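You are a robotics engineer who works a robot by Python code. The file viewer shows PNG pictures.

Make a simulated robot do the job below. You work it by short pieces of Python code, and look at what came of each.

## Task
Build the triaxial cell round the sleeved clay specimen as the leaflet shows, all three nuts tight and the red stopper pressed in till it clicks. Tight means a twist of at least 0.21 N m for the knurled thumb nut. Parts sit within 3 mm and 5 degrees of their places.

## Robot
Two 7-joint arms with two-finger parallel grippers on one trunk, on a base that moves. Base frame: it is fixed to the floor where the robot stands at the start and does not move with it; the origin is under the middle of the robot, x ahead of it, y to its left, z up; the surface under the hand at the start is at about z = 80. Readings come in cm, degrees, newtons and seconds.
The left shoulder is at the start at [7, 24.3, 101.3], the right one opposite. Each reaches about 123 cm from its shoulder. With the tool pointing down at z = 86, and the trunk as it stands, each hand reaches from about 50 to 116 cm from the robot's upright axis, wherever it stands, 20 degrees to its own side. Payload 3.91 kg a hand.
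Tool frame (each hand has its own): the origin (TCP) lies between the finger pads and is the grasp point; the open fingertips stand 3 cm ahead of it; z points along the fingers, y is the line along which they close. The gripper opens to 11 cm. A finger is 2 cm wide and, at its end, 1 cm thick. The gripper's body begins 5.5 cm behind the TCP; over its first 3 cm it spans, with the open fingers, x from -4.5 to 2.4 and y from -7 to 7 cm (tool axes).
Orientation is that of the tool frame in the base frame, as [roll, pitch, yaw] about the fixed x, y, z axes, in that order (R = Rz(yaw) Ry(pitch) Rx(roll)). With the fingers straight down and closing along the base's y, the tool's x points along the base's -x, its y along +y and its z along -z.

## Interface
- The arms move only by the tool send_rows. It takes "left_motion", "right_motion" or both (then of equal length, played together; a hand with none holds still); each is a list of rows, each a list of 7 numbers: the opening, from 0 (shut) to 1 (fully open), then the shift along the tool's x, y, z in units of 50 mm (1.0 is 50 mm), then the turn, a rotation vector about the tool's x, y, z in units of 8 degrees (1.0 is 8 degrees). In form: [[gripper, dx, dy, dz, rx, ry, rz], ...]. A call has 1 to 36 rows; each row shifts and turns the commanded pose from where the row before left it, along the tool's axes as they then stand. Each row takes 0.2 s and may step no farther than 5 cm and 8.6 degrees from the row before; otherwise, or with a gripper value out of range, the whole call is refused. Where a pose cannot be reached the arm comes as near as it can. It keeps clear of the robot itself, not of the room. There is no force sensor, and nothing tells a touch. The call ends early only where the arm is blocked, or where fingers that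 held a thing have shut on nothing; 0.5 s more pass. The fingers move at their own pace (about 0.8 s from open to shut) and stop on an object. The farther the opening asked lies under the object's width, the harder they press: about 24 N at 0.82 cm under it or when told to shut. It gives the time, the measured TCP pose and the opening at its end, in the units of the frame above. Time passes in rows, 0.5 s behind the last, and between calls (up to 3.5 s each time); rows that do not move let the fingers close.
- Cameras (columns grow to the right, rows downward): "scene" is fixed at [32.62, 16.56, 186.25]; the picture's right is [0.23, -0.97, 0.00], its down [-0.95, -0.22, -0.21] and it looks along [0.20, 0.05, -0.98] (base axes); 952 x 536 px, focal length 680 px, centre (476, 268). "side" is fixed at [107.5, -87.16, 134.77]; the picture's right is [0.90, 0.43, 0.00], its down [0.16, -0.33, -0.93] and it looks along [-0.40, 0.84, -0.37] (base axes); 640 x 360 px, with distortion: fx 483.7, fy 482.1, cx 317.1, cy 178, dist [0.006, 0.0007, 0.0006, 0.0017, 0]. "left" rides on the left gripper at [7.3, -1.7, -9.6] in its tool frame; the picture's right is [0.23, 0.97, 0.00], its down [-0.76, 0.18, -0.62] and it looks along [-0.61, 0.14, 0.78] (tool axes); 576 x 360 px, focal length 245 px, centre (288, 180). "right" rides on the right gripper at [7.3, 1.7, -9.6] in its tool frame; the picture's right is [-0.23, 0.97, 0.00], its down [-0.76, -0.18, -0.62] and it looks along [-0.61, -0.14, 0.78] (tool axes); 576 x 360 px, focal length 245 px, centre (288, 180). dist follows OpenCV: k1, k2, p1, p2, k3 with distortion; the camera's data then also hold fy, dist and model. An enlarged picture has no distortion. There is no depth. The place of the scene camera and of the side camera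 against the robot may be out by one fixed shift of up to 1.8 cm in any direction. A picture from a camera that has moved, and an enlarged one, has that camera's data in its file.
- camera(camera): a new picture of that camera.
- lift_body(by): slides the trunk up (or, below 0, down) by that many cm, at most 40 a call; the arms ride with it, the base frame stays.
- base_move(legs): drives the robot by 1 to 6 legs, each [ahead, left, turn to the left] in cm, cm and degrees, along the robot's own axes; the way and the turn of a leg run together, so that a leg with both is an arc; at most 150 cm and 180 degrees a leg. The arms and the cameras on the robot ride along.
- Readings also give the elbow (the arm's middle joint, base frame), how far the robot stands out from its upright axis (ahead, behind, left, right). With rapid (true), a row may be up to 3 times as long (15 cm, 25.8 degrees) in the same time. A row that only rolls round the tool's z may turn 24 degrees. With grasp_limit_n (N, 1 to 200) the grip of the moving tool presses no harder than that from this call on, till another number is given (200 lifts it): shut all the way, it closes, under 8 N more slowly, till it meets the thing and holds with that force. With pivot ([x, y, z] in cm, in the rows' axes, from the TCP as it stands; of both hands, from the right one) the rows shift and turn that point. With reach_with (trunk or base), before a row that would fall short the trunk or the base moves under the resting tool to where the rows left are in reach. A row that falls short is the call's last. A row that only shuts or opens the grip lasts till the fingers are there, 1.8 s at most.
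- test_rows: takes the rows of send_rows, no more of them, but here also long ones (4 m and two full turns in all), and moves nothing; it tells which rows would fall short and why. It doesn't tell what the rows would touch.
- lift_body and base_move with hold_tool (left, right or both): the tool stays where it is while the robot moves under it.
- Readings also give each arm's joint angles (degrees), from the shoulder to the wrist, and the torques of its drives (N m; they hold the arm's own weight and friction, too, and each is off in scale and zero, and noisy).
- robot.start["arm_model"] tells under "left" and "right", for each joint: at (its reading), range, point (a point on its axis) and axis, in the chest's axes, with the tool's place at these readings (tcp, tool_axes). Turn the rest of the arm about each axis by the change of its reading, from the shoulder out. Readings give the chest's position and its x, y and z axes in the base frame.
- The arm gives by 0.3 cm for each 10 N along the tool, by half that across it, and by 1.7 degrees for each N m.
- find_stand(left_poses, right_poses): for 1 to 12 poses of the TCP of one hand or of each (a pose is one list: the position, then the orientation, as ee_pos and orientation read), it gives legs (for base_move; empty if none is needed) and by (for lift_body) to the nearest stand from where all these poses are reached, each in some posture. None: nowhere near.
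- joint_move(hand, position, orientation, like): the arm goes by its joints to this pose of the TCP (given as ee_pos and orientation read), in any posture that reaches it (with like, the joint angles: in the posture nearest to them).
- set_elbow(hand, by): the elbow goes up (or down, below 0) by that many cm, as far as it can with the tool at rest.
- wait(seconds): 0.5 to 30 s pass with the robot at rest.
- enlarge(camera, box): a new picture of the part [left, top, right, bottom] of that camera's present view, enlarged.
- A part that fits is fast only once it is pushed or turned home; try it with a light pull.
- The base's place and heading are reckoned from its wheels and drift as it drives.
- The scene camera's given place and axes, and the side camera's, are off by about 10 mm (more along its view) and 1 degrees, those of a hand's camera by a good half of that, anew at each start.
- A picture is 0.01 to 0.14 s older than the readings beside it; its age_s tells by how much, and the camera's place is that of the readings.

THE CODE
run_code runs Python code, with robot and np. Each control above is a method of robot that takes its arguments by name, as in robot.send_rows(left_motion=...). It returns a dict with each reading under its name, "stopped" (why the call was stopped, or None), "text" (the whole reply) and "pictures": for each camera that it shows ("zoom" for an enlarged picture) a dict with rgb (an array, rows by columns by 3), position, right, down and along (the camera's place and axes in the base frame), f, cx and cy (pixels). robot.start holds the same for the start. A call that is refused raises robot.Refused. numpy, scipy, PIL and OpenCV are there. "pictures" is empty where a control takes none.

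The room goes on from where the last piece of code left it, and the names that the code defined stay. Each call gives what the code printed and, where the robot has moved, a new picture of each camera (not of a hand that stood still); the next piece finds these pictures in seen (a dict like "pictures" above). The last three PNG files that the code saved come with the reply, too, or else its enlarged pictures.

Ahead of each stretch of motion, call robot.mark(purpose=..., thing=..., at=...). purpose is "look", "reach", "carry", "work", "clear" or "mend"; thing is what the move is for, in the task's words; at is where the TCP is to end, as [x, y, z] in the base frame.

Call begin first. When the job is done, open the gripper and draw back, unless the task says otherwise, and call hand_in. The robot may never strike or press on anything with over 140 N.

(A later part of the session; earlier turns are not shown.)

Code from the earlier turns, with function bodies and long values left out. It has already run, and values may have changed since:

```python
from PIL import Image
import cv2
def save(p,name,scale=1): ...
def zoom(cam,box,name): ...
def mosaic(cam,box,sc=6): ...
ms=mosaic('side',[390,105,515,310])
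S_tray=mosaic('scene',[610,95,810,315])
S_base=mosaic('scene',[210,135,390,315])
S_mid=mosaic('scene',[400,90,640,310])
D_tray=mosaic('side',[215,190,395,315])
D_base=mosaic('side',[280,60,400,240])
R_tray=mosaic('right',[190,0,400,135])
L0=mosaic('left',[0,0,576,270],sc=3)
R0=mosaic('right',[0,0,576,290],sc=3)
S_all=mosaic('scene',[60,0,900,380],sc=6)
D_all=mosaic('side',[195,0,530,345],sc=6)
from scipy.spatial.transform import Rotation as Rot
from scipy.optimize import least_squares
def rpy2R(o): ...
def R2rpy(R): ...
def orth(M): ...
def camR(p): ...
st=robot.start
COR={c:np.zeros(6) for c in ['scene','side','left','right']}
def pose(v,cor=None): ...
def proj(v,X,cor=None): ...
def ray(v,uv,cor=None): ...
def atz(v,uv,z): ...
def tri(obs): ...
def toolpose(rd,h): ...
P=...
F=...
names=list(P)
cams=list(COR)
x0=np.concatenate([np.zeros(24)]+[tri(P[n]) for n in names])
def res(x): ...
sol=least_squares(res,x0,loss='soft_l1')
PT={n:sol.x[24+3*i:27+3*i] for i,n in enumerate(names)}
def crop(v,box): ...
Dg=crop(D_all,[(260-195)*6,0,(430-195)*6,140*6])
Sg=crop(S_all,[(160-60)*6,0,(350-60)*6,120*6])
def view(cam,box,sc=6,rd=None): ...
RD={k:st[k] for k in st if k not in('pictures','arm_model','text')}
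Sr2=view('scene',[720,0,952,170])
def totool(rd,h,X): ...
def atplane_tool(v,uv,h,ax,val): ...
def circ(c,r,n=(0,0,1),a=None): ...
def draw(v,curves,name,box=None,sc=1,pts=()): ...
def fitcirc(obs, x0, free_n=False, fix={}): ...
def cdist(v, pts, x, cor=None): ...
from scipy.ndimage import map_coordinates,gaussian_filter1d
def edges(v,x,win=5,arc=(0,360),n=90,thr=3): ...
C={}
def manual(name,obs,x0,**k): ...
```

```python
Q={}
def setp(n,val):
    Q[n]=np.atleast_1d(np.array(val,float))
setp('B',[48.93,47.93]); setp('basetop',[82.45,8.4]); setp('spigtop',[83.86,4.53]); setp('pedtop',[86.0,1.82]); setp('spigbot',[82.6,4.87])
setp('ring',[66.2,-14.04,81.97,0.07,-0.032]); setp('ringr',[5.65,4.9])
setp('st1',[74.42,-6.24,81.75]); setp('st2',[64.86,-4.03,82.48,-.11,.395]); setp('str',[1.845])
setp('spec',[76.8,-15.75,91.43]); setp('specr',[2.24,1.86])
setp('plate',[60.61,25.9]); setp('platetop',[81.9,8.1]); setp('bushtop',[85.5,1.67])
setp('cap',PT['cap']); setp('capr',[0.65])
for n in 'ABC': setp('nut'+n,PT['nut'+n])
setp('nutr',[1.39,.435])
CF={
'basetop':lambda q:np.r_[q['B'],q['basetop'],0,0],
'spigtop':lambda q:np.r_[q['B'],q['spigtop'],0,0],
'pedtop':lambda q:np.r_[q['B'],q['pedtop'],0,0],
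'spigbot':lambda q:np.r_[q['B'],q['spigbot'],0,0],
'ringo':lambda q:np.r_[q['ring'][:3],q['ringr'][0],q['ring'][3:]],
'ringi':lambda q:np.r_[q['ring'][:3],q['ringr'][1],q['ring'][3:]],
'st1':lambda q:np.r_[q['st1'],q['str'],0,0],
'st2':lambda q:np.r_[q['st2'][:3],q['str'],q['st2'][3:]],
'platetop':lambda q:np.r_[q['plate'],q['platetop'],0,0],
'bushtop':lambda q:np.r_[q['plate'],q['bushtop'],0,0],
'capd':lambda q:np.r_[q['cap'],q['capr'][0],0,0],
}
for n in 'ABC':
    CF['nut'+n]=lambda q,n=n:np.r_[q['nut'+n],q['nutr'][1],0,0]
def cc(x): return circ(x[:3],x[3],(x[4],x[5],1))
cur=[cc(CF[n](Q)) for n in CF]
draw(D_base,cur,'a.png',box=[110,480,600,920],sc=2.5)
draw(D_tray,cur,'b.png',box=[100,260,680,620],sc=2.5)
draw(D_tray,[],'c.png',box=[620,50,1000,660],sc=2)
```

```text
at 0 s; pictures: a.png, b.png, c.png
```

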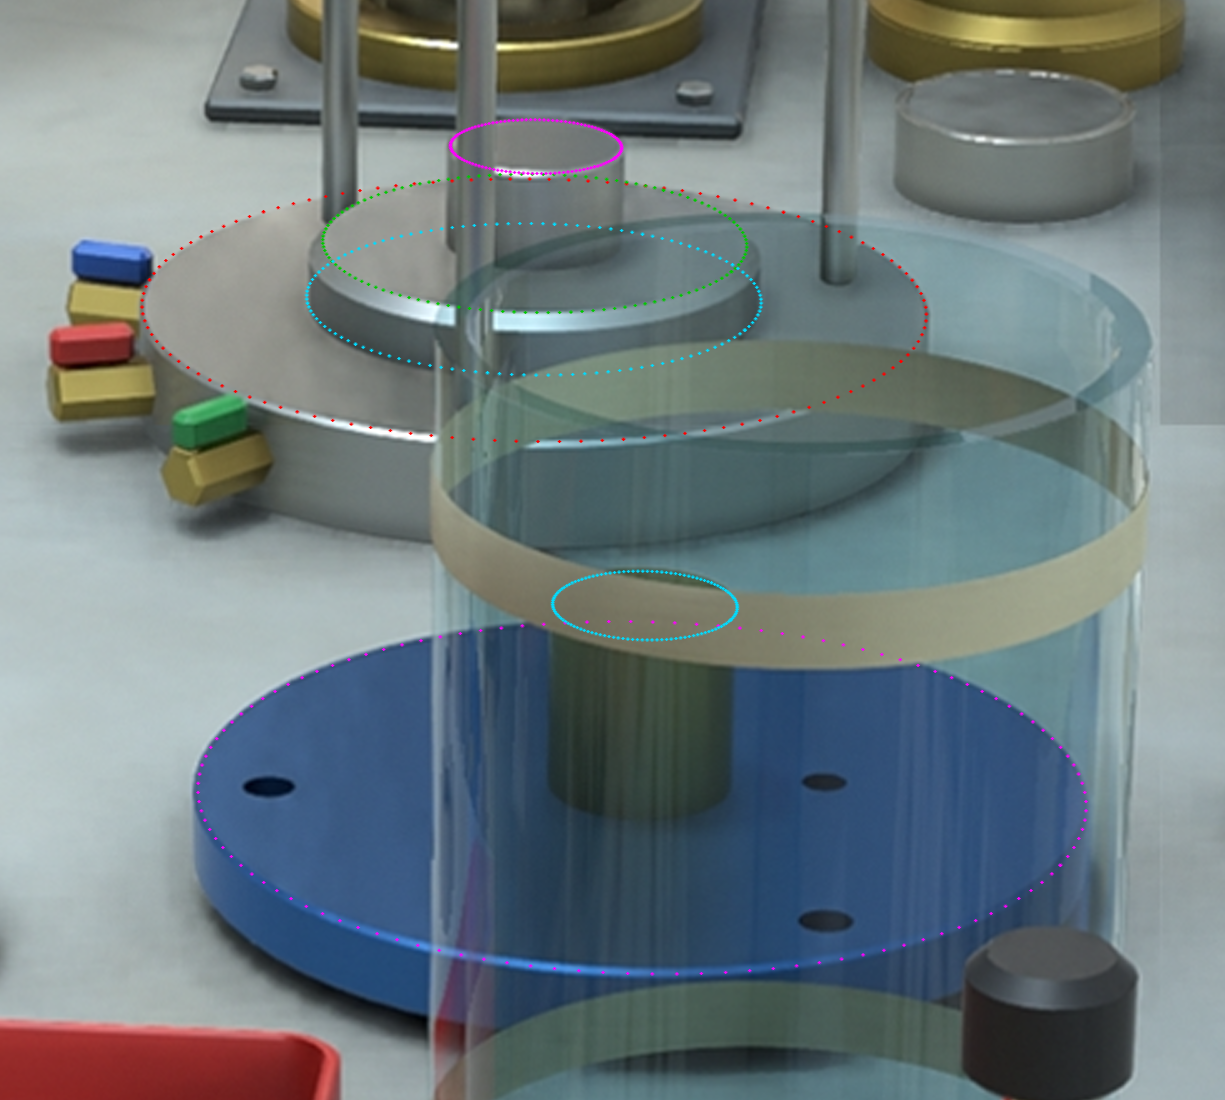

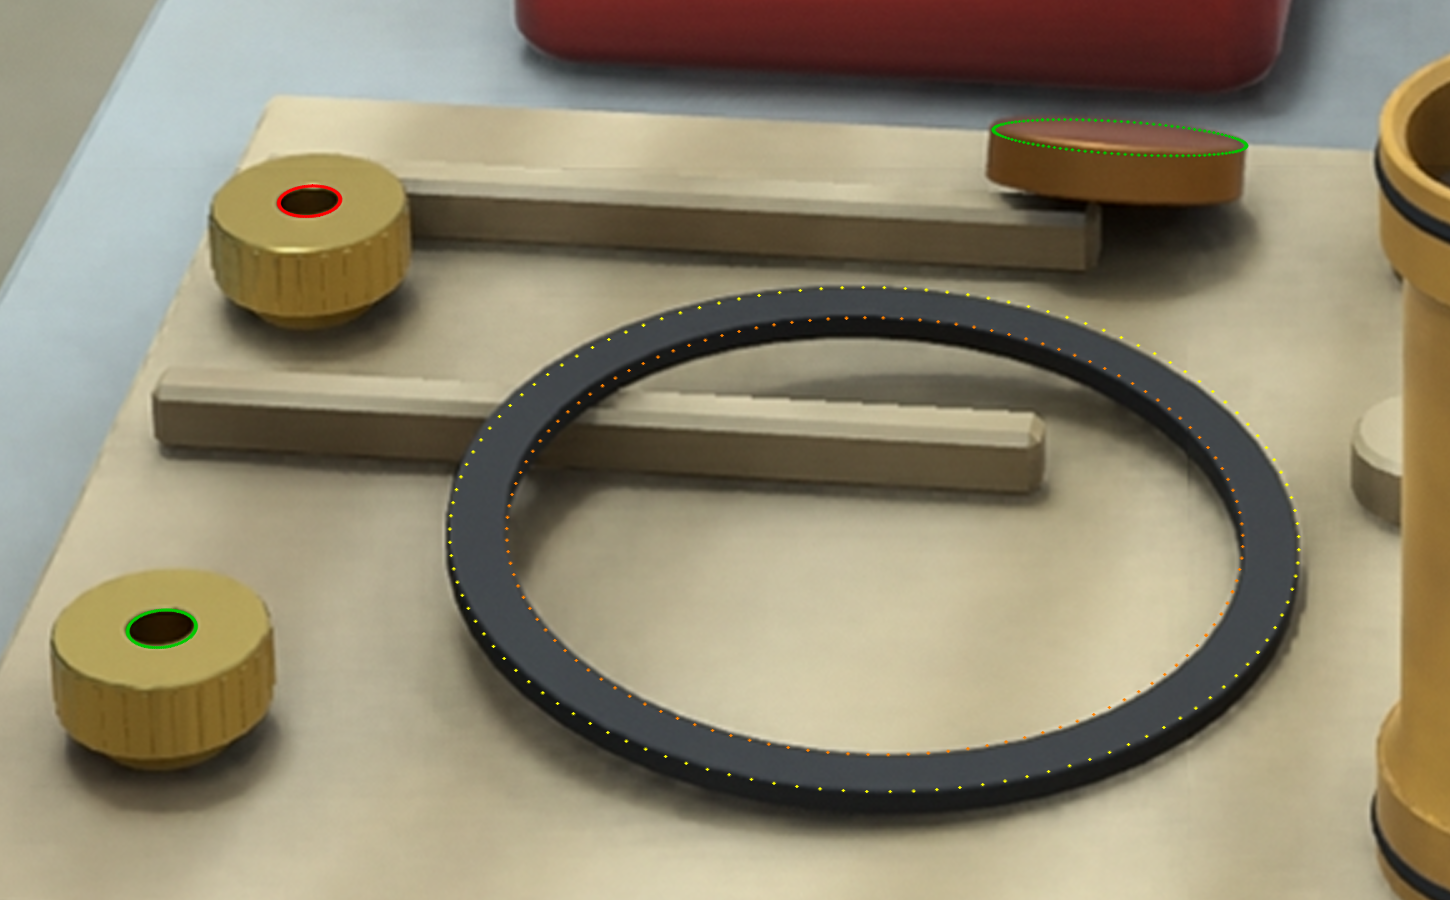

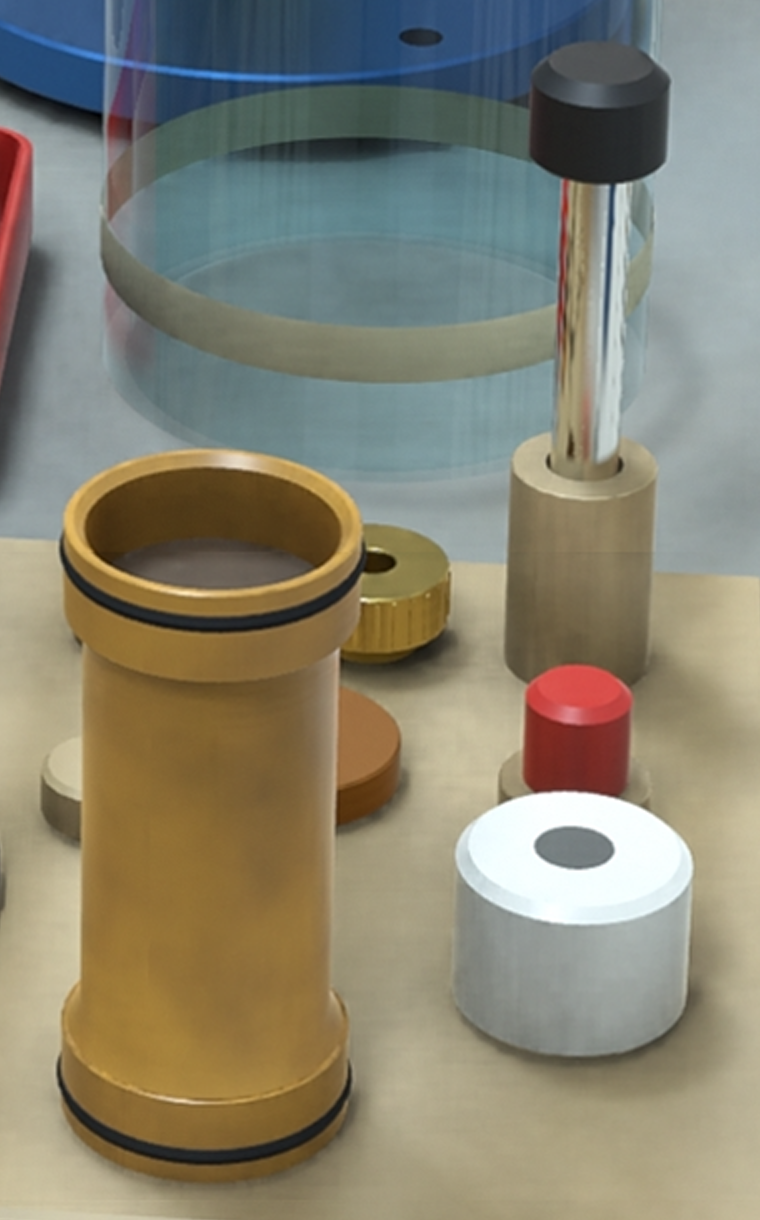

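```python
import time
EO=[]   # edge observations (view,pts,circle name,sigma)
PO=[]   # point observations (view,uv,func(q,view)->X,sigma,label)
for n in P:
    if n in('spec','st1','st2','cap','nutA','nutB','nutC','leafLL','dark'): continue
    setp('p_'+n,PT[n])
    for v,uv in P[n]: PO.append((v,np.array(uv,float),(lambda q,v,n=n:q['p_'+n]),1.5,n))
def facing(v,x):
    d=pose(v)[0]-x[:3]; n=np.array([x[4],x[5],1.]); n/=np.linalg.norm(n); d=d-n*(d@n); return np.degrees(np.arctan2(d[1],d[0]))
def addE(v,name,side='all',win=4,half=75,n=40,thr=3,arc=None,sig=1.5):
    x=CF[name](Q); a=facing(v,x)
    if arc is None: arc={'all':(0,355),'near':(a-half,a+half),'far':(a+180-half,a+180+half)}[side]
    pts=edges(v,x,win,arc,n,thr)
    if len(pts)>4: EO.append((v,pts,name,sig))
    return pts
setp('ringt',[.35]); setp('stt',[.8]); setp('stR',[1.9,0.04])
def nrm(x): n=np.array([x[0],x[1],1.]); return n/np.linalg.norm(n)
CF['ringob']=lambda q:np.r_[q['ring'][:3]-q['ringt']*nrm(q['ring'][3:]),q['ringr'][0],q['ring'][3:]]
CF['ringib']=lambda q:np.r_[q['ring'][:3]-q['ringt']*nrm(q['ring'][3:]),q['ringr'][1],q['ring'][3:]]
for v in (S_tray,D_tray,R_tray):
    addE(v,'ringo','far',5);addE(v,'ringob','near',5);addE(v,'ringi','near',5);addE(v,'ringib','far',5)
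    addE(v,'capd')
    for n in 'ABC':
        if not(v is D_tray and n=='A'): addE(v,'nut'+n,win=3)
for v in (S_base,):
    addE(v,'spigtop',win=3); addE(v,'basetop','far',win=4)
addE(D_base,'spigtop','near',win=2,half=50)
for n,k in (('H2','H2'),('H3','H3'),('vent','vent')):
    CF[n]=lambda q,n=n:np.r_[q['p_'+n],q['holer'][1 if n=='vent' else 0],0,0]
setp('holer',[.47,.4])
for v in (S_mid,D_base,L0):
    for n in('H2','H3','vent'): addE(v,n,win=3)
setp('tip',[0.88,1.05,6.55])
def addT(v,h,fn,uv,sig,label='tool'):
    p,R=toolpose(v['rd'],h); PO.append((v,np.array(uv,float),(lambda q,v,p=p,R=R,fn=fn:p+R@np.array(fn(q))),sig,label))
for v,h,t,uv in F:
    if v['cam']==h: addT(v,h,lambda q,t=t:(t[0]*q['tip'][0],t[1],3),uv,4)
    else: addT(v,h,lambda q,t=t:(t[0]*q['tip'][1],t[1] if t[1]>0 else -q['tip'][2],3),uv,3)
EXTRA=[lambda q:np.array([q['p_b1'][2]-q['p_b2'][2],q['p_b1'][2]-q['p_b3'][2],q['p_b1'][2]-q['p_b4'][2],q['nutA'][2]-q['nutB'][2],q['nutA'][2]-q['nutC'][2],q['p_rod1'][2]-q['p_rod2'][2],q['p_rod1'][2]-q['p_rod3'][2],q['p_H2'][2]-q['p_H3'][2],q['p_H2'][2]-q['p_vent'][2]])/0.02]
def pose(v,cor=None):
    cor=cor or COR; c=cor[v['cam']]
    p=v['p0']+v['R0']@c[:3]; R=v['R0']@rv(c[3:])
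    k=v.get('key')
    if k is not None and k in cor:
        e=cor[k]; t=np.array(v['rd'][v['cam']+'_ee_pos']); E=rv(e[3:]); p=t+e[:3]+E@(p-t); R=E@R
    return p,R
def rv(d):
    return cv2.Rodrigues(np.radians(np.asarray(d,float)))[0]
def BA(verbose=True,fixed=()):
    qn=[k for k in Q if k not in fixed]; cn=[k for k in COR if k not in fixed]
    x0=np.concatenate([COR[k] for k in cn]+[Q[k] for k in qn])
    def unpack(x):
        cor=dict(COR); q=dict(Q); i=0
        for k in cn: cor[k]=x[i:i+6]; i+=6
        for k in qn: q[k]=x[i:i+len(Q[k])]; i+=len(Q[k])
        return cor,q
    def res(x):
        cor,q=unpack(x); r=[]
        for v,pts,n,s in EO: r.append(cdist(v,pts,CF[n](q),cor)/s)
        for v,uv,fn,s,l in PO: r.append((proj(v,fn(q,v),cor)-uv)/s)
        for c in cn:
            s=[1.3]*3+[1]*3 if c in('scene','side') else [.6,.6,1.]+[.6]*3 if c in('left','right') else [.03]*3+[.1]*3
            r.append(cor[c]/s)
        for e in EXTRA: r.append(np.atleast_1d(e(q)))
        r.append((x-x0)*.01)
        return np.concatenate(r)
    t=time.time(); s=least_squares(res,x0,loss='soft_l1',f_scale=1.,max_nfev=25,x_scale='jac',ftol=1e-5)
    cor,q=unpack(s.x); COR.update(cor); Q.update(q)
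    if verbose:
        print('BA',round(time.time()-t,1),'s cost',s.cost)
        for k in cn: print(k,COR[k])
        for k in qn: print(k,Q[k])
def report(th=0):
    for v,pts,n,s in EO:
        d=cdist(v,pts,CF[n](Q)); e=np.sqrt(np.mean(d**2))
        if e>th: print('E',v['cam'],v.get('key'),n,len(pts),round(d.mean(),2),round(e,2))
    for v,uv,fn,s,l in PO:
        d=proj(v,fn(Q,v))-uv
        if np.linalg.norm(d)>th*2: print('P',v['cam'],v.get('key'),l,np.round(d,1))
BA(); report(.7)
r=robot.test_rows(right_motion=[[1,4.6,11.5,0,0,0,0],[1,0,0,5,0,0,0]])
print(r['text'])
```

```text
BA 5.6 s cost 54.40456132317868
scene [ 0.067  1.869  0.095 -0.73  -0.279 -1.346]
side [-0.724  0.213  0.723  0.036  0.313  0.091]
left [-0.091 -0.349 -0.458  0.568 -0.141  0.327]
right [-0.389  0.541  1.379  0.321  0.288 -0.382]
B [48.849 48.099]
basetop [82.458  8.374]
spigtop [83.855  4.538]
pedtop [86.    1.82]
spigbot [82.6   4.87]
ring [ 66.147 -13.92   81.915   0.091  -0.021]
ringr [5.676 4.908]
st1 [74.42 -6.24 81.75]
st2 [64.86  -4.03  82.48  -0.11   0.395]
str [1.845]
spec [ 76.8  -15.75  91.43]
specr [2.24 1.86]
plate [60.61 25.9 ]
platetop [81.9  8.1]
bushtop [85.5   1.67]
cap [ 80.979 -10.486  83.825]
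capr [0.636]
nutA [73.849 -1.258 82.59 ]
nutB [ 55.306 -10.776  82.588]
nutC [ 59.5   -20.914  82.59 ]
nutr [1.39  0.442]
p_stop [79.417 -5.998 83.926]
p_ram [77.517 -0.364 92.685]
p_b1 [79.549  3.897 80.91 ]
p_b2 [ 86.401 -15.544  80.904]
p_b3 [ 58.394 -25.44   80.914]
p_b4 [51.527 -5.864 80.911]
p_peg1 [69.964 -2.997 81.814]
p_peg2 [71.942 -8.647 81.877]
p_rod1 [ 54.208  52.258 102.997]
p_rod2 [ 50.362  41.47  102.998]
p_rod3 [ 42.819  51.201 102.996]
p_H2 [65.812 21.832 81.939]
p_H3 [54.436 23.039 81.933]
p_vent [63.547 27.577 81.935]
p_leaf2LR [68.305 40.659 80.504]
ringt [0.339]
stt [0.8]
stR [1.9  0.04]
holer [0.473 0.402]
tip [0.927 1.11  6.382]
E side None ringob 28 0.41 1.34
E side None ringib 36 0.51 2.04
E right None ringob 10 0.85 1.02
E scene None basetop 39 0.06 1.01
P side None ram [ 1.8 -0.2]
P scene None b1 [ 0.5 -1.7]
P side None b1 [-0.7  1.9]
P right None b2 [-0.8  1.9]
P side None b3 [-1.7  0.6]
P right None tool [-3.2  2.4]
P right None tool [-3.2  1.5]
P right None tool [ 3.  -1.3]
P right None tool [ 3.4 -1.9]
P left None tool [ 2.2 -1.2]
P left None tool [0. 3.]
P side None tool [ 1.  -3.7]
P side None tool [-3.1 -0.4]
P side None tool [-1.9 -1.9]
P side None tool [-1.4 -0.4]
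right hand would fall short: row 1 (row 1: the arm would meet the robot's body; short by 0.6 cm and 0.0 degrees; another posture of the arm reaches the last pose; with reach_with the robot looks for a place from which the rows are in reach)
at 0 s; pictures: scene, side
```

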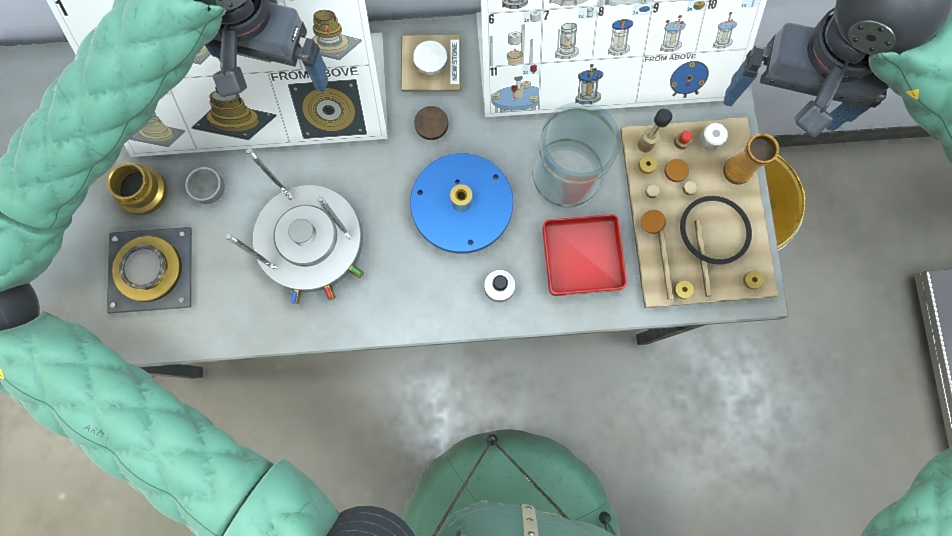

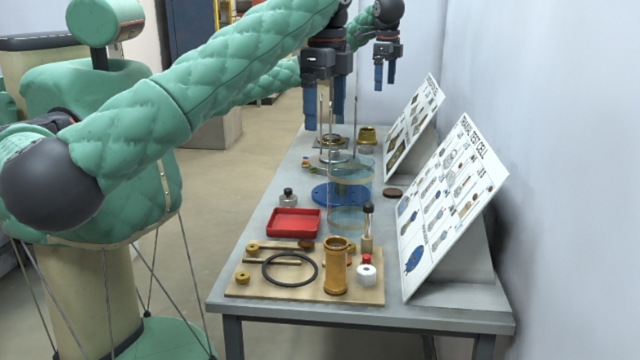

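```python
print({k:v for k,v in r.items() if k not in('pictures',)})
AM=st['arm_model']
def fk(h,q,chest=None,axes=None):
    m=AM[h]; R=np.eye(3); t=np.zeros(3); pts=[]; ax=[]
    for i in range(7):
        a=np.array(m['axis'][i]); a=a/np.linalg.norm(a); p=np.array(m['point'][i])
        pts.append(R@p+t); ax.append(R@a)
        Ri=rv(a*(q[i]-m['at'][i])); t=R@(p-Ri@p)+t; R=R@Ri
    cp=np.array(RD['chest position'] if chest is None else chest); A=np.array(RD['chest axes'] if axes is None else axes).T
    return cp+A@(R@np.array(m['tcp'])+t), A@R@np.array(m['tool_axes']).T, cp+np.array(pts)@A.T, np.array(ax)@A.T
print(fk('left',RD['left_joint angles'])[:3])
def down(yaw): return rpy2R([180,0,yaw])
def ik(h,p,R,q0,chest=None,ez=None,it=60):
    q=np.array(q0,float); lim=np.array(AM[h]['range'])
    for _ in range(it):
        tp,tR,pts,ax=fk(h,q,chest)
        e=np.r_[(p-tp)/100,Rot.from_matrix(R@tR.T).as_rotvec()]
        J=np.r_[np.cross(ax,tp-pts).T/100,ax.T]
        if ez is not None:
            je=np.cross(ax,pts[3]-pts)[:,2]/100; je[3:]=0; J=np.r_[J,je[None]]; e=np.r_[e,(ez-pts[3][2])/100]
        if np.linalg.norm(e)<1e-5: break
        dq=np.degrees(J.T@np.linalg.solve(J@J.T+1e-5*np.eye(len(e)),e)); dq*=min(1,10/np.abs(dq).max())
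        q=np.clip(q+dq,lim[:,0],lim[:,1])
    return q,pts[3],np.linalg.norm(e)
for lift in (0,20):
    ch=np.array(RD['chest position'])+[0,0,lift]
    q,el,e=ik('left',np.array([61.3,-16.2,100]),down(115),RD['left_joint angles'],ch,ez=132+lift*.4)
    print('lift',lift,q,el,e)
    cur=(np.array([61.3,-16.2,100]),115)
    for p,y in [((61.3,-16.2,85),115),((61,-10,108),115),((44.7,44.8,108),128),((44.7,44.8,87),128),((44.7,44.8,108),128),((81,-10,108),95),((81,-10,85),95),((81,-10,108),95),((48.9,48,108),95),((48.9,48,89),95),((48.9,48,123),95)]:
        for s in np.linspace(0,1,15)[1:]:
            q,el,e=ik('left',cur[0]+(np.array(p)-cur[0])*s,down(cur[1]+(y-cur[1])*s),q,ch)
        cur=(np.array(p),y); print(p,y,np.round(q),np.round(el),round(e,4))
```

```text
{'stopped': None, 'text': "right hand would fall short: row 1 (row 1: the arm would meet the robot's body; short by 0.6 cm and 0.0 degrees; another posture of the arm reaches the last pose; with reach_with the robot looks for a place from which the rows are in reach)", 'right hand would fall short': "row 1 (row 1: the arm would meet the robot's body; short by 0.6 cm and 0.0 degrees; another posture of the arm reaches the last pose; with reach_with the robot looks for a place from which the rows are in reach)"}
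(array([ 62.837,  50.354, 110.577]), array([[-1.   ,  0.   ,  0.008],
       [ 0.   ,  1.   ,  0.002],
       [-0.008,  0.002, -1.   ]]), array([[  7.051,  15.64 , 101.416],
       [  7.052,  24.3  , 101.414],
       [ 11.614,  39.824, 102.609],
       [ 25.351,  75.006, 107.174],
       [ 38.607,  69.195, 114.883],
       [ 62.687,  50.313, 129.58 ],
       [ 62.727,  50.322, 124.079]]))
lift 0 [ 125.974   10.911 -109.413  104.018  123.003  -72.608   16.737] [ 51.296  31.101 132.   ] 9.493922382441197e-10
(61.3, -16.2, 85) 115 [ 119.    8. -117.  107.  114.  -62.   22.] [ 55.  28. 126.] 0.0
(61, -10, 108) 115 [ 131.   18. -107.  106.  127.  -78.   13.] [ 48.  38. 135.] 0.0
(44.7, 44.8, 108) 128 [ 150.   85. -117.  131.  116. -111.   -2.] [ 13.  78. 108.] 0.0
(44.7, 44.8, 87) 128 [ 138.   94. -130.  140.   94.  -97.   -5.] [ 8. 78. 99.] 0.0
(44.7, 44.8, 108) 128 [ 150.   85. -117.  131.  116. -111.   -2.] [ 13.  78. 108.] 0.0
(81, -10, 108) 95 [ 121.   12. -109.   78.  123.  -86.  -25.] [ 53.  32. 128.] 0.0
(81, -10, 85) 95 [ 111.   12. -116.   85.  113.  -71.  -20.] [ 58.  32. 119.] 0.0
(81, -10, 108) 95 [ 121.   12. -109.   78.  123.  -86.  -25.] [ 53.  32. 128.] 0.0
(48.9, 48, 108) 95 [ 145.   84. -115.  125.  112. -111.  -41.] [ 13.  78. 108.] 0.0
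(48.9, 48, 89) 95 [ 134.   91. -125.  133.   96.  -98.  -43.] [ 10.  78. 101.] 0.0
(48.9, 48, 123) 95 [ 166.   73. -127.  114.  124. -115.  -43.] [ 14.  75. 119.] 0.0028
lift 20 [ 111.816    8.642 -115.258  107.248  106.041  -63.961   25.015] [ 57.754  29.109 140.   ] 2.0861081150576416e-09
(61.3, -16.2, 85) 115 [ 103.    5. -123.  104.   96.  -56.   29.] [ 60.  26. 131.] 0.0
(61, -10, 108) 115 [ 118.   16. -113.  112.  111.  -68.   21.] [ 55.  36. 145.] 0.0
(44.7, 44.8, 108) 128 [ 141.   94. -131.  139.   95.  -99.   -5.] [  8.  78. 119.] 0.0
(44.7, 44.8, 87) 128 [ 125.   90. -147.  137.   73.  -75.   -3.] [ 10.  78. 120.] 0.0
(44.7, 44.8, 108) 128 [ 140.   94. -130.  139.   95.  -98.   -5.] [  8.  78. 119.] 0.0
(81, -10, 108) 95 [ 112.   12. -115.   85.  114.  -73.  -20.] [ 57.  32. 140.] 0.0
(81, -10, 85) 95 [  98.    9. -122.   82.  104.  -61.  -18.] [ 61.  29. 127.] 0.0
(81, -10, 108) 95 [ 112.   12. -115.   85.  114.  -73.  -20.] [ 57.  32. 140.] 0.0
(48.9, 48, 108) 95 [ 139.   92. -130.  133.   95.  -97.  -43.] [ 10.  78. 121.] 0.0
(48.9, 48, 89) 95 [ 126.   89. -144.  131.   78.  -76.  -42.] [ 11.  78. 121.] 0.0
(48.9, 48, 123) 95 [ 147.   86. -122.  128.  109. -107.  -41.] [ 12.  78. 126.] 0.0
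at 0 s; pictures: none, as the robot has not moved
```

```python
SH=np.array([1.0,.18,-.75])
def chest(l=0): return np.array(RD['chest position'])+SH+[0,0,l]
# forearm radius from side picture
for h,v,uvs in(('right',Dg,[(420,105),(385,165),(290,225),(200,300),(100,370),(0,420)]),('left',Dg,[(690,170),(640,240),(545,310),(670,20),(600,85),(520,145)])):
    _,_,pts,ax=fk(h,RD[h+'_joint angles'],chest()); w=pts[5]; a=pts[4]-pts[5]; a/=np.linalg.norm(a)
    for uv in uvs:
        p,d=ray(v,uv); n=np.cross(a,d); n/=np.linalg.norm(n); s=np.linalg.lstsq(np.c_[a,-d],p-w,rcond=None)[0]
        print(h,uv,'along',round(s[0],1),'radius',round(abs((p-w)@n),2))
RODS=[Q['p_rod%d'%i] for i in(1,2,3)]
def rodpts(): return np.concatenate([[[Q['p_rod%d'%i][0],Q['p_rod%d'%i][1],z] for z in np.arange(83,103.01,.5)] for i in(1,2,3)])
def sdbox(X,lo,hi):
    d=np.maximum(np.array(lo)-X,X-np.array(hi)); return np.linalg.norm(np.maximum(d,0),axis=1)+np.minimum(d.max(1),0)
def sdseg(X,a,b,r0,r1=None):
    a=np.array(a,float);b=np.array(b,float); t=np.clip((X-a)@(b-a)/((b-a)@(b-a)),0,1); return np.linalg.norm(X-a-t[:,None]*(b-a),axis=1)-(r0+t*((r1 or r0)-r0))
def handclear(p,R,X,w=4,s=-1):
    T=(X-p)@R
    return {'body':sdbox(T,(-2.4,-5.8,-10),(2.4,5.8,-5.5)).min(),'box':sdbox(T,(-4.5,-1.8,-12),(0,1.8,-5.5)).min(),'fing':min(sdbox(T,(-1.1,w/2,-5.5),(1.1,w/2+1.6,3)).min(),sdbox(T,(-1.1,-w/2-1.6,-5.5),(1.1,-w/2,3)).min()),
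     'cam':sdseg(T,(8.3,s*2.3,-11.2),(8.31,s*2.3,-11.2),2.1).min(),'brk':sdseg(T,(3.5,s*.8,-12.5),(8.3,s*2.2,-11.5),.7).min(),'wrist':sdseg(T,(0,0,-11),(0,0,-19),3.7,4.6).min()}
def foreclear(q,ch,X,h='left'):
    _,_,pts,ax=fk(h,q,ch); return sdseg(X,pts[5],pts[4],5,7.5).min()
X=rodpts(); Bc=Q['B']
for nm,out in(('big',217.8),('big',212),('big',224),('far',-19.7),('far',-27),('left',88)):
    p=np.r_[Bc+5.3*np.array([np.cos(np.radians(out)),np.sin(np.radians(out))]),87]; R=down(out-90)
    print(nm,out,{k:round(v-.4,1) for k,v in handclear(p,R,X,2.4).items()})
    if out in(217.8,-19.7):
      for lift in(0,10,20,30):
        q=RD['left_joint angles']
        for ez in(105,115,125,135,145):
            q,el,e=ik('left',p,R,q,chest(lift),ez=ez,it=150)
            if e<.01: print('   ',lift,ez,np.round(q),np.round(el),round(foreclear(q,chest(lift),X)-.4,1))
for yaw in(80,85,90,95,100,105,110,120,180,190,200,218):
    R=down(yaw); p=np.r_[Bc,89.2]-R[:,0]*.3
    print(yaw,{k:round(v-.4,1) for k,v in handclear(p,R,X,5).items()})
```

```text
right (420, 105) along 2.5 radius 3.79
right (385, 165) along 4.7 radius 4.45
right (290, 225) along 8.4 radius 4.13
right (200, 300) along 12.1 radius 4.19
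right (100, 370) along 15.8 radius 4.01
right (0, 420) along 18.9 radius 3.45
left (690, 170) along 9.7 radius 2.21
left (640, 240) along 16.2 radius 3.52
left (545, 310) along 26.7 radius 3.53
left (670, 20) along 4.3 radius 3.97
left (600, 85) along 11.5 radius 3.78
left (520, 145) along 19.7 radius 4.11
big 217.8 {'body': np.float64(3.3), 'box': np.float64(1.4), 'fing': np.float64(4.6), 'cam': np.float64(2.7), 'brk': np.float64(2.8), 'wrist': np.float64(1.9)}
    10 105 [-38.  83.  34. 141.  83. -92.  -6.] [  8.  78. 105.] -1.7
    20 105 [-22.  73.   9. 138.  69. -93.  -9.] [  6.  76. 105.] -1.5
    20 115 [-34.  84.  15. 138.  72. -81.  -5.] [  9.  78. 115.] -0.9
    30 105 [-20.  61.   1. 133.  56. -94. -16.] [  3.  72. 105.] -1.0
    30 115 [-18.  74.  -8. 133.  61. -82.  -9.] [  7.  76. 115.] -0.7
    30 125 [ 20.  86. -53. 133.  64. -70.  -2.] [ 13.  78. 125.] -0.1
big 212 {'body': np.float64(3.0), 'box': np.float64(1.9), 'fing': np.float64(4.3), 'cam': np.float64(2.3), 'brk': np.float64(2.1), 'wrist': np.float64(1.4)}
big 224 {'body': np.float64(3.0), 'box': np.float64(0.9), 'fing': np.float64(4.3), 'cam': np.float64(3.2), 'brk': np.float64(3.5), 'wrist': np.float64(1.4)}
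far -19.7 {'body': np.float64(2.9), 'box': np.float64(0.8), 'fing': np.float64(4.2), 'cam': np.float64(2.2), 'brk': np.float64(1.9), 'wrist': np.float64(1.3)}
    0 105 [ 140.   84. -135.  130.   96.  -91.  114.] [ 15.  78. 105.] -1.3
    10 105 [ 31.  83. -34. 130.  84. -92. 114.] [ 15.  78. 105.] -1.4
    10 115 [ 138.   83. -147.  130.   88.  -80.  115.] [ 16.  78. 115.] 0.3
    20 105 [  7.  74. -17. 127.  71. -93. 111.] [ 14.  76. 105.] -2.0
    20 115 [ 43.  83. -59. 127.  76. -81. 114.] [ 16.  78. 115.] 0.1
    30 105 [ -2.  63. -13. 123.  59. -93. 105.] [ 11.  72. 105.] -3.1
    30 115 [ 12.  74. -34. 123.  65. -81. 111.] [ 15.  76. 115.] -0.3
    30 125 [ 64.  80. -93. 123.  70. -69. 116.] [ 19.  77. 125.] 0.5
far -27 {'body': np.float64(2.4), 'box': np.float64(1.3), 'fing': np.float64(3.7), 'cam': np.float64(2.0), 'brk': np.float64(1.1), 'wrist': np.float64(0.6)}
left 88 {'body': np.float64(2.4), 'box': np.float64(1.3), 'fing': np.float64(3.7), 'cam': np.float64(2.0), 'brk': np.float64(1.1), 'wrist': np.float64(0.6)}
80 {'body': np.float64(0.3), 'box': np.float64(1.3), 'fing': np.float64(2.3), 'cam': np.float64(4.8), 'brk': np.float64(4.6), 'wrist': np.float64(2.1)}
85 {'body': np.float64(0.3), 'box': np.float64(1.3), 'fing': np.float64(2.4), 'cam': np.float64(4.2), 'brk': np.float64(4.3), 'wrist': np.float64(2.1)}
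90 {'body': np.float64(0.6), 'box': np.float64(1.4), 'fing': np.float64(2.6), 'cam': np.float64(3.7), 'brk': np.float64(3.9), 'wrist': np.float64(2.1)}
95 {'body': np.float64(1.1), 'box': np.float64(1.5), 'fing': np.float64(2.9), 'cam': np.float64(3.1), 'brk': np.float64(3.5), 'wrist': np.float64(2.1)}
100 {'body': np.float64(0.7), 'box': np.float64(1.6), 'fing': np.float64(2.6), 'cam': np.float64(2.5), 'brk': np.float64(3.1), 'wrist': np.float64(2.1)}
105 {'body': np.float64(0.3), 'box': np.float64(1.6), 'fing': np.float64(2.4), 'cam': np.float64(1.9), 'brk': np.float64(2.6), 'wrist': np.float64(2.1)}
110 {'body': np.float64(0.3), 'box': np.float64(1.5), 'fing': np.float64(2.3), 'cam': np.float64(1.3), 'brk': np.float64(2.1), 'wrist': np.float64(2.1)}
120 {'body': np.float64(0.5), 'box': np.float64(1.3), 'fing': np.float64(2.2), 'cam': np.float64(0.2), 'brk': np.float64(1.0), 'wrist': np.float64(2.1)}
180 {'body': np.float64(0.4), 'box': np.float64(2.0), 'fing': np.float64(2.1), 'cam': np.float64(3.3), 'brk': np.float64(3.4), 'wrist': np.float64(2.1)}
190 {'body': np.float64(0.6), 'box': np.float64(1.4), 'fing': np.float64(2.3), 'cam': np.float64(4.4), 'brk': np.float64(4.2), 'wrist': np.float64(2.1)}
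200 {'body': np.float64(0.5), 'box': np.float64(1.3), 'fing': np.float64(2.2), 'cam': np.float64(5.5), 'brk': np.float64(4.8), 'wrist': np.float64(2.1)}
218 {'body': np.float64(0.4), 'box': np.float64(1.6), 'fing': np.float64(2.5), 'cam': np.float64(3.9), 'brk': np.float64(4.1), 'wrist': np.float64(2.1)}
at 0 s; pictures: none, as the robot has not moved
```

```python
def foreclear(q,ch,X,h='left'):
    _,_,pts,ax=fk(h,q,ch); return sdseg(X,pts[5],pts[4],4.6,5.5).min()
CYL=circ([69,10.9,97],5.5)
for dy in(-30,-36):
  for lift in (0,15):
    ch=chest(lift)+[0,dy,0]
    q=np.array(RD['left_joint angles']); q[5]=-115
    print('dy',dy,'lift',lift)
    cur=(np.array(RD['left_ee_pos'])+[0,dy,lift],180)
    for p,y in [((61.3,-16.2,104),115),((61.3,-16.2,85),115),((58,-5,108),115),((44.7,44.8,108),128),((44.7,44.8,87),128),((44.7,44.8,108),128),((81,-10,108),95),((81,-10,85),95),((81,-10,108),95),((48.9,48,108),95),((48.9,48,89),95),((48.9,48,123),95),((55.3,-10.8,110),95),((55.3,-10.8,84),95)]:
        for s in np.linspace(0,1,15)[1:]:
            q,el,e=ik('left',cur[0]+(np.array(p)-cur[0])*s,down(cur[1]+(y-cur[1])*s),q,ch)
        cur=(np.array(p),y); print(p,y,np.round(q),np.round(el),round(e,4),round(foreclear(q,ch,X)-.4,1),round(foreclear(q,ch,CYL),1))
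v=dict(st['pictures']['scene']); v.update(cam='scene',R0=camR(v),p0=np.array(v['position']))
print([atz(v,uv,z) for uv,z in(((917,275),20),((945,440),20),((787,318),80),((140,367),80),((500,430),25))])
```

```text
dy -30 lift 0
(61.3, -16.2, 104) 115 [ 100.   45.  -75.  120.  108. -105.   13.] [ 48.  30. 109.] 0.0 22.3 14.0
(61.3, -16.2, 85) 115 [ 87.  47. -83. 125.  92. -95.  13.] [47. 32. 99.] 0.0 19.0 3.6
(58, -5, 108) 115 [ 102.   57.  -72.  123.  112. -110.    6.] [ 40.  38. 109.] 0.0 14.8 20.6
(44.7, 44.8, 108) 128 [  75.  103.  -48.  107.  102. -115.  -44.] [ -0.  48. 105.] 0.0 16.2 42.4
(44.7, 44.8, 87) 128 [ 70. 109. -70. 115.  97. -88. -46.] [ -5.  47. 107.] 0.0 1.8 32.7
(44.7, 44.8, 108) 128 [  75.  103.  -48.  107.  102. -115.  -44.] [ -0.  48. 106.] 0.0 16.2 42.4
(81, -10, 108) 95 [ 101.   40.  -77.   92.  100. -110.  -30.] [ 51.  26. 110.] 0.0 24.9 13.4
(81, -10, 85) 95 [ 87.  43. -83.  99.  89. -96. -29.] [50. 29. 99.] 0.0 20.4 -1.3
(81, -10, 108) 95 [ 101.   40.  -77.   92.   99. -110.  -30.] [ 51.  26. 110.] 0.0 24.9 13.4
(48.9, 48, 108) 95 [  85.   97.  -56.  100.   96. -115.  -79.] [  5.  49. 103.] 0.0601 12.9 42.8
(48.9, 48, 89) 95 [ 73. 104. -69. 107.  95. -93. -81.] [ -1.  48. 105.] 0.0 0.2 33.7
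(48.9, 48, 123) 95 [  23.  110.    3.   90.  111. -115.  -84.] [  4.  45. 120.] 0.0 27.3 53.3
(55.3, -10.8, 110) 95 [-15. 144.  36. 124. 140. -70. -35.] [ 23.  24. 144.] 0.0 43.5 33.2
(55.3, -10.8, 84) 95 [-36. 147.  29. 134. 113. -47. -17.] [ 38.  22. 136.] 0.0 31.9 15.8
dy -30 lift 15
(61.3, -16.2, 104) 115 [ 91.  47. -82. 125.  95. -97.  13.] [ 48.  32. 117.] 0.0 23.8 18.6
(61.3, -16.2, 85) 115 [ 78.  47. -91. 124.  78. -87.  12.] [ 47.  32. 108.] 0.0 19.1 6.4
(58, -5, 108) 115 [ 94.  61. -80. 129. 100. -99.   5.] [ 38.  40. 118.] 0.0 18.2 24.4
(44.7, 44.8, 108) 128 [  93.  107.  -79.  114.   95. -103.  -45.] [ -4.  47. 116.] 0.0 18.4 42.4
(44.7, 44.8, 87) 128 [ 85. 107. -98. 114.  86. -79. -45.] [ -4.  47. 116.] 0.0 2.0 32.7
(44.7, 44.8, 108) 128 [  93.  107.  -79.  114.   95. -103.  -45.] [ -4.  47. 116.] 0.0 18.4 42.4
(81, -10, 108) 95 [  93.   43.  -81.   98.   93. -100.  -29.] [ 50.  28. 118.] 0.0 26.3 18.9
(81, -10, 85) 95 [ 79.  43. -88.  98.  82. -86. -30.] [ 49.  29. 108.] 0.0 20.6 3.3
(81, -10, 108) 95 [  93.   43.  -81.   98.   93. -100.  -29.] [ 50.  28. 118.] 0.0 26.3 18.9
(48.9, 48, 108) 95 [  91.  102.  -79.  106.   93. -102.  -81.] [  0.  48. 116.] 0.0 17.0 42.8
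(48.9, 48, 89) 95 [ 84. 103. -94. 107.  88. -81. -81.] [ -0.  48. 116.] 0.0 1.4 33.7
(48.9, 48, 123) 95 [  75.   98.  -48.  100.   98. -115.  -80.] [  4.  48. 119.] 0.0296 26.5 53.4
(55.3, -10.8, 110) 95 [  77.   50.  -57.  132.   99. -113.   -4.] [ 45.  34. 109.] 0.0 19.0 18.7
(55.3, -10.8, 84) 95 [ 57.  54. -70. 132.  71. -97. -11.] [38. 36. 98.] 0.0 14.5 9.1
dy -36 lift 0
(61.3, -16.2, 104) 115 [ 100.   51.  -74.  121.  108. -106.    8.] [ 44.  28. 108.] 0.0 22.6 14.9
(61.3, -16.2, 85) 115 [ 87.  54. -82. 127.  92. -95.   7.] [43. 30. 99.] 0.0 19.5 5.8
(58, -5, 108) 115 [ 102.   63.  -71.  122.  112. -111.   -1.] [ 35.  35. 108.] 0.0 16.4 21.2
(44.7, 44.8, 108) 128 [  73.  103.  -48.  101.   99. -114.  -51.] [ -1.  42. 106.] 0.0 16.7 42.4
(44.7, 44.8, 87) 128 [ 69. 109. -70. 108.  97. -88. -53.] [ -5.  41. 107.] 0.0 2.1 32.7
(44.7, 44.8, 108) 128 [  73.  103.  -48.  101.   99. -114.  -51.] [ -1.  42. 106.] 0.0 16.7 42.4
(81, -10, 108) 95 [ 101.   44.  -77.   92.   99. -110.  -35.] [ 48.  24. 109.] 0.0 25.5 13.3
(81, -10, 85) 95 [ 88.  48. -83.  99.  89. -95. -34.] [ 47.  26. 100.] 0.0 21.0 -0.9
(81, -10, 108) 95 [ 101.   44.  -77.   92.   99. -110.  -35.] [ 48.  24. 109.] 0.0 25.5 13.3
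(48.9, 48, 108) 95 [  84.   96.  -56.   93.   93. -115.  -87.] [  5.  43. 103.] 0.064 13.2 42.8
(48.9, 48, 89) 95 [ 71. 104. -68. 100.  95. -93. -88.] [ -1.  42. 105.] 0.0 0.7 33.7
(48.9, 48, 123) 95 [  20.  111.    2.   82.  108. -115.  -92.] [  5.  39. 120.] 0.0 27.6 52.8
(55.3, -10.8, 110) 95 [-13. 138.  32. 125. 136. -74. -38.] [ 20.  23. 141.] 0.0 42.9 33.2
(55.3, -10.8, 84) 95 [-32. 143.  22. 134. 113. -46. -25.] [ 34.  20. 136.] 0.0 33.6 16.2
dy -36 lift 15
(61.3, -16.2, 104) 115 [ 91.  54. -82. 126.  96. -97.   8.] [ 43.  30. 117.] 0.0 24.2 19.6
(61.3, -16.2, 85) 115 [ 78.  54. -90. 125.  78. -86.   7.] [ 42.  30. 108.] 0.0 19.8 8.3
(58, -5, 108) 115 [  93.   67.  -79.  129.  100. -100.   -2.] [ 32.  37. 118.] 0.0 20.0 25.1
(44.7, 44.8, 108) 128 [  92.  107.  -79.  107.   93. -103.  -52.] [ -4.  41. 116.] 0.0 18.7 42.4
(44.7, 44.8, 87) 128 [ 86. 107. -98. 107.  88. -79. -52.] [ -4.  41. 116.] 0.0 2.2 32.7
(44.7, 44.8, 108) 128 [  92.  107.  -79.  107.   93. -103.  -52.] [ -4.  41. 116.] 0.0 18.7 42.4
(81, -10, 108) 95 [  92.   47.  -81.   98.   93. -100.  -34.] [ 47.  26. 118.] 0.0 26.7 18.9
(81, -10, 85) 95 [ 79.  48. -88.  98.  82. -86. -35.] [ 47.  26. 108.] 0.0 21.3 3.4
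(81, -10, 108) 95 [  92.   47.  -81.   98.   93. -100.  -34.] [ 47.  26. 118.] 0.0 26.7 18.9
(48.9, 48, 108) 95 [  92.  102.  -79.   99.   92. -102.  -88.] [  0.  42. 116.] 0.0 17.1 42.8
(48.9, 48, 89) 95 [ 85. 103. -94. 100.  90. -81. -88.] [ -0.  42. 116.] 0.0 1.7 33.7
(48.9, 48, 123) 95 [  74.   97.  -47.   93.   94. -115.  -87.] [  5.  42. 119.] 0.032 26.7 53.0
(55.3, -10.8, 110) 95 [  75.   57.  -54.  132.  100. -112.  -11.] [ 39.  32. 109.] 0.0 20.0 20.9
(55.3, -10.8, 84) 95 [ 54.  61. -66. 132.  72. -95. -18.] [ 33.  34. 100.] 0.0 16.6 11.1
[array([ 87.96 , -82.278,  20.   ]), array([ 49.898, -93.768,  20.   ]), array([ 55.399, -27.871,  80.   ]), array([23.021, 67.484, 80.   ]), array([26.025,  9.028, 25.   ])]
at 0 s; pictures: none, as the robot has not moved
```

```python
for dy,lift in((0,35),(-25,35)):
    q=np.array(RD['left_joint angles']); q[5]=-115
    p0=np.array(RD['left_ee_pos'])
    for l in np.linspace(0,lift,20): q,el,e=ik('left',p0,down(180),q,chest(l))
    ch=chest(lift)+[0,dy,0]
    print('dy',dy,'lift',lift,q,el)
    cur=(p0+[0,dy,0],180)
    for p,y in [((61.3,-16.2,104),115),((61.3,-16.2,85),115),((58,-5,108),115),((44.7,44.8,108),128),((44.7,44.8,87),128),((44.7,44.8,108),128),((81,-10,108),95),((81,-10,85),95),((81,-10,108),95),((48.9,48,108),95),((48.9,48,89),95),((48.9,48,123),95),((55.3,-10.8,110),95),((55.3,-10.8,84),95)]:
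        for s in np.linspace(0,1,15)[1:]:
            q,el,e=ik('left',cur[0]+(np.array(p)-cur[0])*s,down(cur[1]+(y-cur[1])*s),q,ch)
        cur=(np.array(p),y); print(p,y,np.round(q),np.round(el),round(e,4),round(foreclear(q,ch,X)-.4,1),round(foreclear(q,ch,CYL),1))
def longrows(poses,p,R,g=1):
    rows=[]
    for p2,R2 in poses:
        rows.append([g]+list(R.T@(np.array(p2)-p)/5)+list(Rot.from_matrix(R.T@R2).as_rotvec(degrees=True)/8)); p,R=np.array(p2,float),R2
    return [[float(x) for x in r] for r in rows]
def test(poses,h='left'):
    p,R=toolpose(RD,h); print(robot.test_rows(**{h+'_motion':longrows(poses,p,R)})['text'])
test([((61.3,-16.2,104),down(115)),((61.3,-16.2,85),down(115)),((58,-5,108),down(115)),((44.7,44.8,108),down(128)),((44.7,44.8,87),down(128))])
test([((44.7,44.8,108),down(128)),((44.7,44.8,87),down(128))])
```

```text
dy 0 lift 35 [ 85.043  79.359 -92.257 115.438  86.09  -83.964  36.302] [ 21.621  76.951 134.338]
(61.3, -16.2, 104) 115 [ 82.  14. -95. 107.  80. -85.  29.] [ 61.  34. 128.] 0.0 29.7 22.8
(61.3, -16.2, 85) 115 [  71.   12. -104.   98.   69.  -76.   26.] [ 59.  32. 118.] 0.0 23.0 7.9
(58, -5, 108) 115 [ 85.  26. -95. 120.  82. -86.  29.] [ 58.  45. 131.] 0.0 25.1 26.4
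(44.7, 44.8, 108) 128 [ 86.  93. -99. 140.  80. -81.  -4.] [  9.  79. 135.] 0.0 19.7 42.4
(44.7, 44.8, 87) 128 [  72.   83. -112.  129.   60.  -62.    2.] [ 17.  78. 131.] 0.0 0.9 32.7
(44.7, 44.8, 108) 128 [ 86.  93. -99. 140.  80. -81.  -4.] [  9.  79. 135.] 0.0 19.7 42.4
(81, -10, 108) 95 [ 87.  16. -95.  86.  87. -84. -14.] [ 61.  36. 132.] 0.0 33.0 26.8
(81, -10, 85) 95 [  74.   12. -102.   76.   78.  -72.  -18.] [ 59.  32. 120.] 0.0 24.6 7.5
(81, -10, 108) 95 [ 87.  16. -95.  86.  87. -84. -14.] [ 61.  36. 132.] 0.0 33.0 26.8
(48.9, 48, 108) 95 [ 88.  92. -99. 134.  82. -81. -42.] [ 10.  79. 135.] 0.0 19.7 42.8
(48.9, 48, 89) 95 [  76.   84. -111.  125.   67.  -63.  -38.] [ 17.  78. 132.] 0.0 2.7 33.7
(48.9, 48, 123) 95 [ 98.  92. -89. 134.  96. -97. -43.] [ 10.  79. 136.] 0.0 32.7 53.5
(55.3, -10.8, 110) 95 [ 87.  19. -95. 119.  85. -86.  15.] [ 60.  39. 133.] 0.0 29.9 28.7
(55.3, -10.8, 84) 95 [  72.   17. -109.  108.   66.  -74.   12.] [ 58.  37. 118.] 0.0 18.0 7.9
dy -25 lift 35 [ 85.043  79.359 -92.257 115.438  86.09  -83.964  36.302] [ 21.621  76.951 134.338]
(61.3, -16.2, 104) 115 [ 82.  41. -96. 122.  79. -84.  17.] [ 51.  32. 129.] 0.0 28.6 24.0
(61.3, -16.2, 85) 115 [  70.   38. -104.  113.   65.  -73.   15.] [ 50.  30. 120.] 0.0 22.4 10.0
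(58, -5, 108) 115 [ 85.  56. -96. 130.  82. -84.  10.] [ 42.  42. 133.] 0.0 24.9 27.6
(44.7, 44.8, 108) 128 [ 86. 107. -97. 119.  86. -80. -39.] [ -4.  52. 136.] 0.0 19.9 42.4
(44.7, 44.8, 87) 128 [  78.   97. -114.  111.   77.  -56.  -35.] [  5.  54. 135.] 0.0 2.1 32.7
(44.7, 44.8, 108) 128 [ 86. 107. -97. 119.  86. -80. -39.] [ -4.  52. 136.] 0.0 19.9 42.4
(81, -10, 108) 95 [ 87.  39. -95.  98.  87. -83. -26.] [ 52.  31. 133.] 0.0 32.3 26.9
(81, -10, 85) 95 [  74.   35. -101.   88.   77.  -70.  -28.] [ 53.  27. 122.] 0.0 24.9 8.0
(81, -10, 108) 95 [ 87.  39. -95.  98.  87. -83. -26.] [ 52.  31. 133.] 0.0 32.3 26.9
(48.9, 48, 108) 95 [ 87. 103. -97. 113.  87. -80. -75.] [ -0.  53. 136.] 0.0 19.8 42.8
(48.9, 48, 89) 95 [  79.   95. -111.  105.   82.  -59.  -72.] [  7.  54. 135.] 0.0 2.9 33.7
(48.9, 48, 123) 95 [ 93. 103. -85. 113.  92. -97. -75.] [ -0.  53. 135.] 0.0 32.6 53.5
(55.3, -10.8, 110) 95 [ 85.  50. -93. 133.  83. -87.  -2.] [ 46.  38. 132.] 0.0 27.6 29.6
(55.3, -10.8, 84) 95 [  68.   45. -105.  120.   60.  -73.   -3.] [ 45.  35. 120.] 0.0 16.6 10.9
left hand would fall short: row 1, 2, 3 (row 1: the arm would meet the other arm; short by 13.7 cm and 13.0 degrees; another posture of the arm reaches the last pose; with reach_with the robot looks for a place from which the rows are in reach)
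every row is in reach
at 0 s; pictures: scene, side
```

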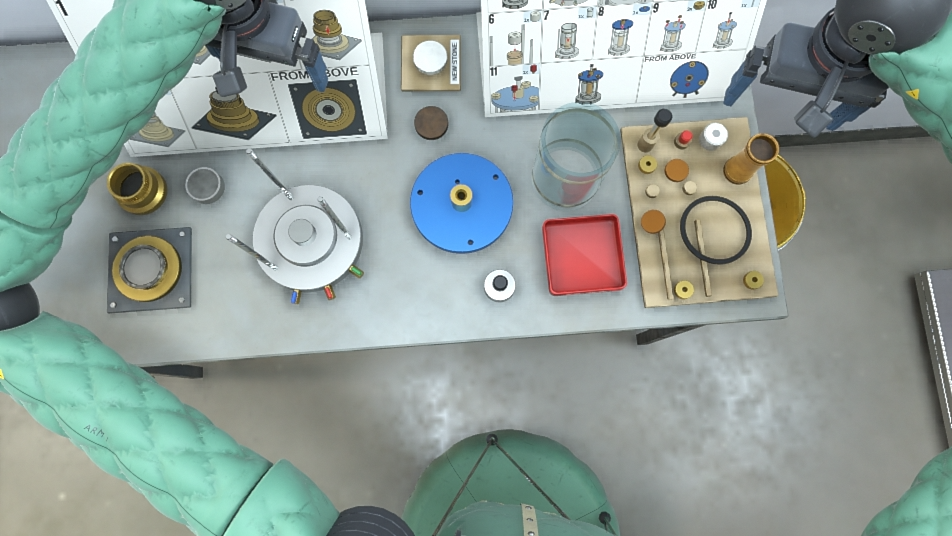

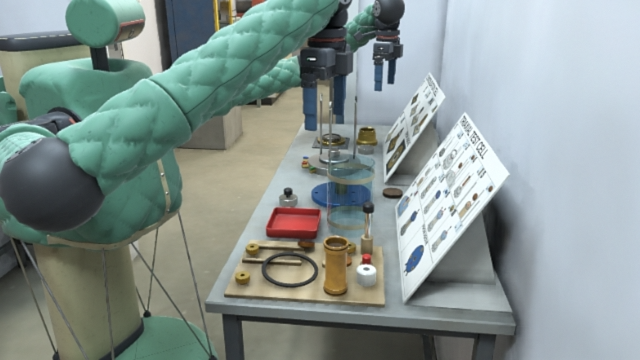

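```python
def upd(r,show=True):
    global RD
    RD={k:r[k] for k in r if k not in('pictures','text')}
    if show:
        print('t',RD['time_s'],'stopped',r['stopped'],'| pos',RD['left_ee_pos'],RD['left_orientation'],'w',RD['left_width'])
        print('   q',RD['left_joint angles'],'elbow',RD['left_elbow'],'tau',RD['left_joint torques'],'chest',RD['chest position'])
L0b=view('left',[0,0,576,300],sc=6)
robot.mark(purpose='reach',thing='sealing ring',at=[61.3,-16.2,84.8])
r=robot.lift_body(by=35,hold_tool='left'); upd(r); print(r['text'])
```

```text
t 5.8 stopped None | pos [63.81, 50.66, 109.86] [-179.9, -0.2, 179.9] w 11.01
   q [82.9, 79.4, -89.6, 115.6, 85.7, -84.3, 36.4] elbow [20.3, 76.49, 134.29] tau [30.51, 3.91, 19.75, -0.72, 0.09, 0.06, 0.13] chest [1.15, 0.45, 135.99]
time_s: 5.8
left_ee_pos: [63.81, 50.66, 109.86]
left_orientation: [-179.9, -0.2, 179.9]
left_width: 11.01
left_joint angles: [82.9, 79.4, -89.6, 115.6, 85.7, -84.3, 36.4]
left_joint torques: [30.51, 3.91, 19.75, -0.72, 0.09, 0.06, 0.13]
left_elbow: [20.3, 76.49, 134.29]
right_ee_pos: [71.91, -9.72, 149.69]
right_orientation: [-179.9, -0.1, -180.0]
right_width: 11.0
right_joint angles: [101.7, 33.5, -68.5, 99.3, -74.8, 115.3, -108.9]
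right_joint torques: [66.01, -2.4, 17.67, -7.76, 0.96, -0.03, 0.18]
right_elbow: [52.93, -51.22, 147.17]
trunk travel left (down, up): [-80.8, 13.2]
robot x, y, heading: [0.08, -0.13, -0.3]
stands out: [77.8, 27.0, 85.4, 60.1]
chest position: [1.15, 0.45, 135.99]
chest axes: [[1.0, 0.0, -0.0086], [0.0, 1.0, -0.0027], [0.0086, 0.0027, 1.0]]
at 6 s; pictures: scene, right, side, 189_zoom.png, 190_zoom.png, 191_zoom.png
```

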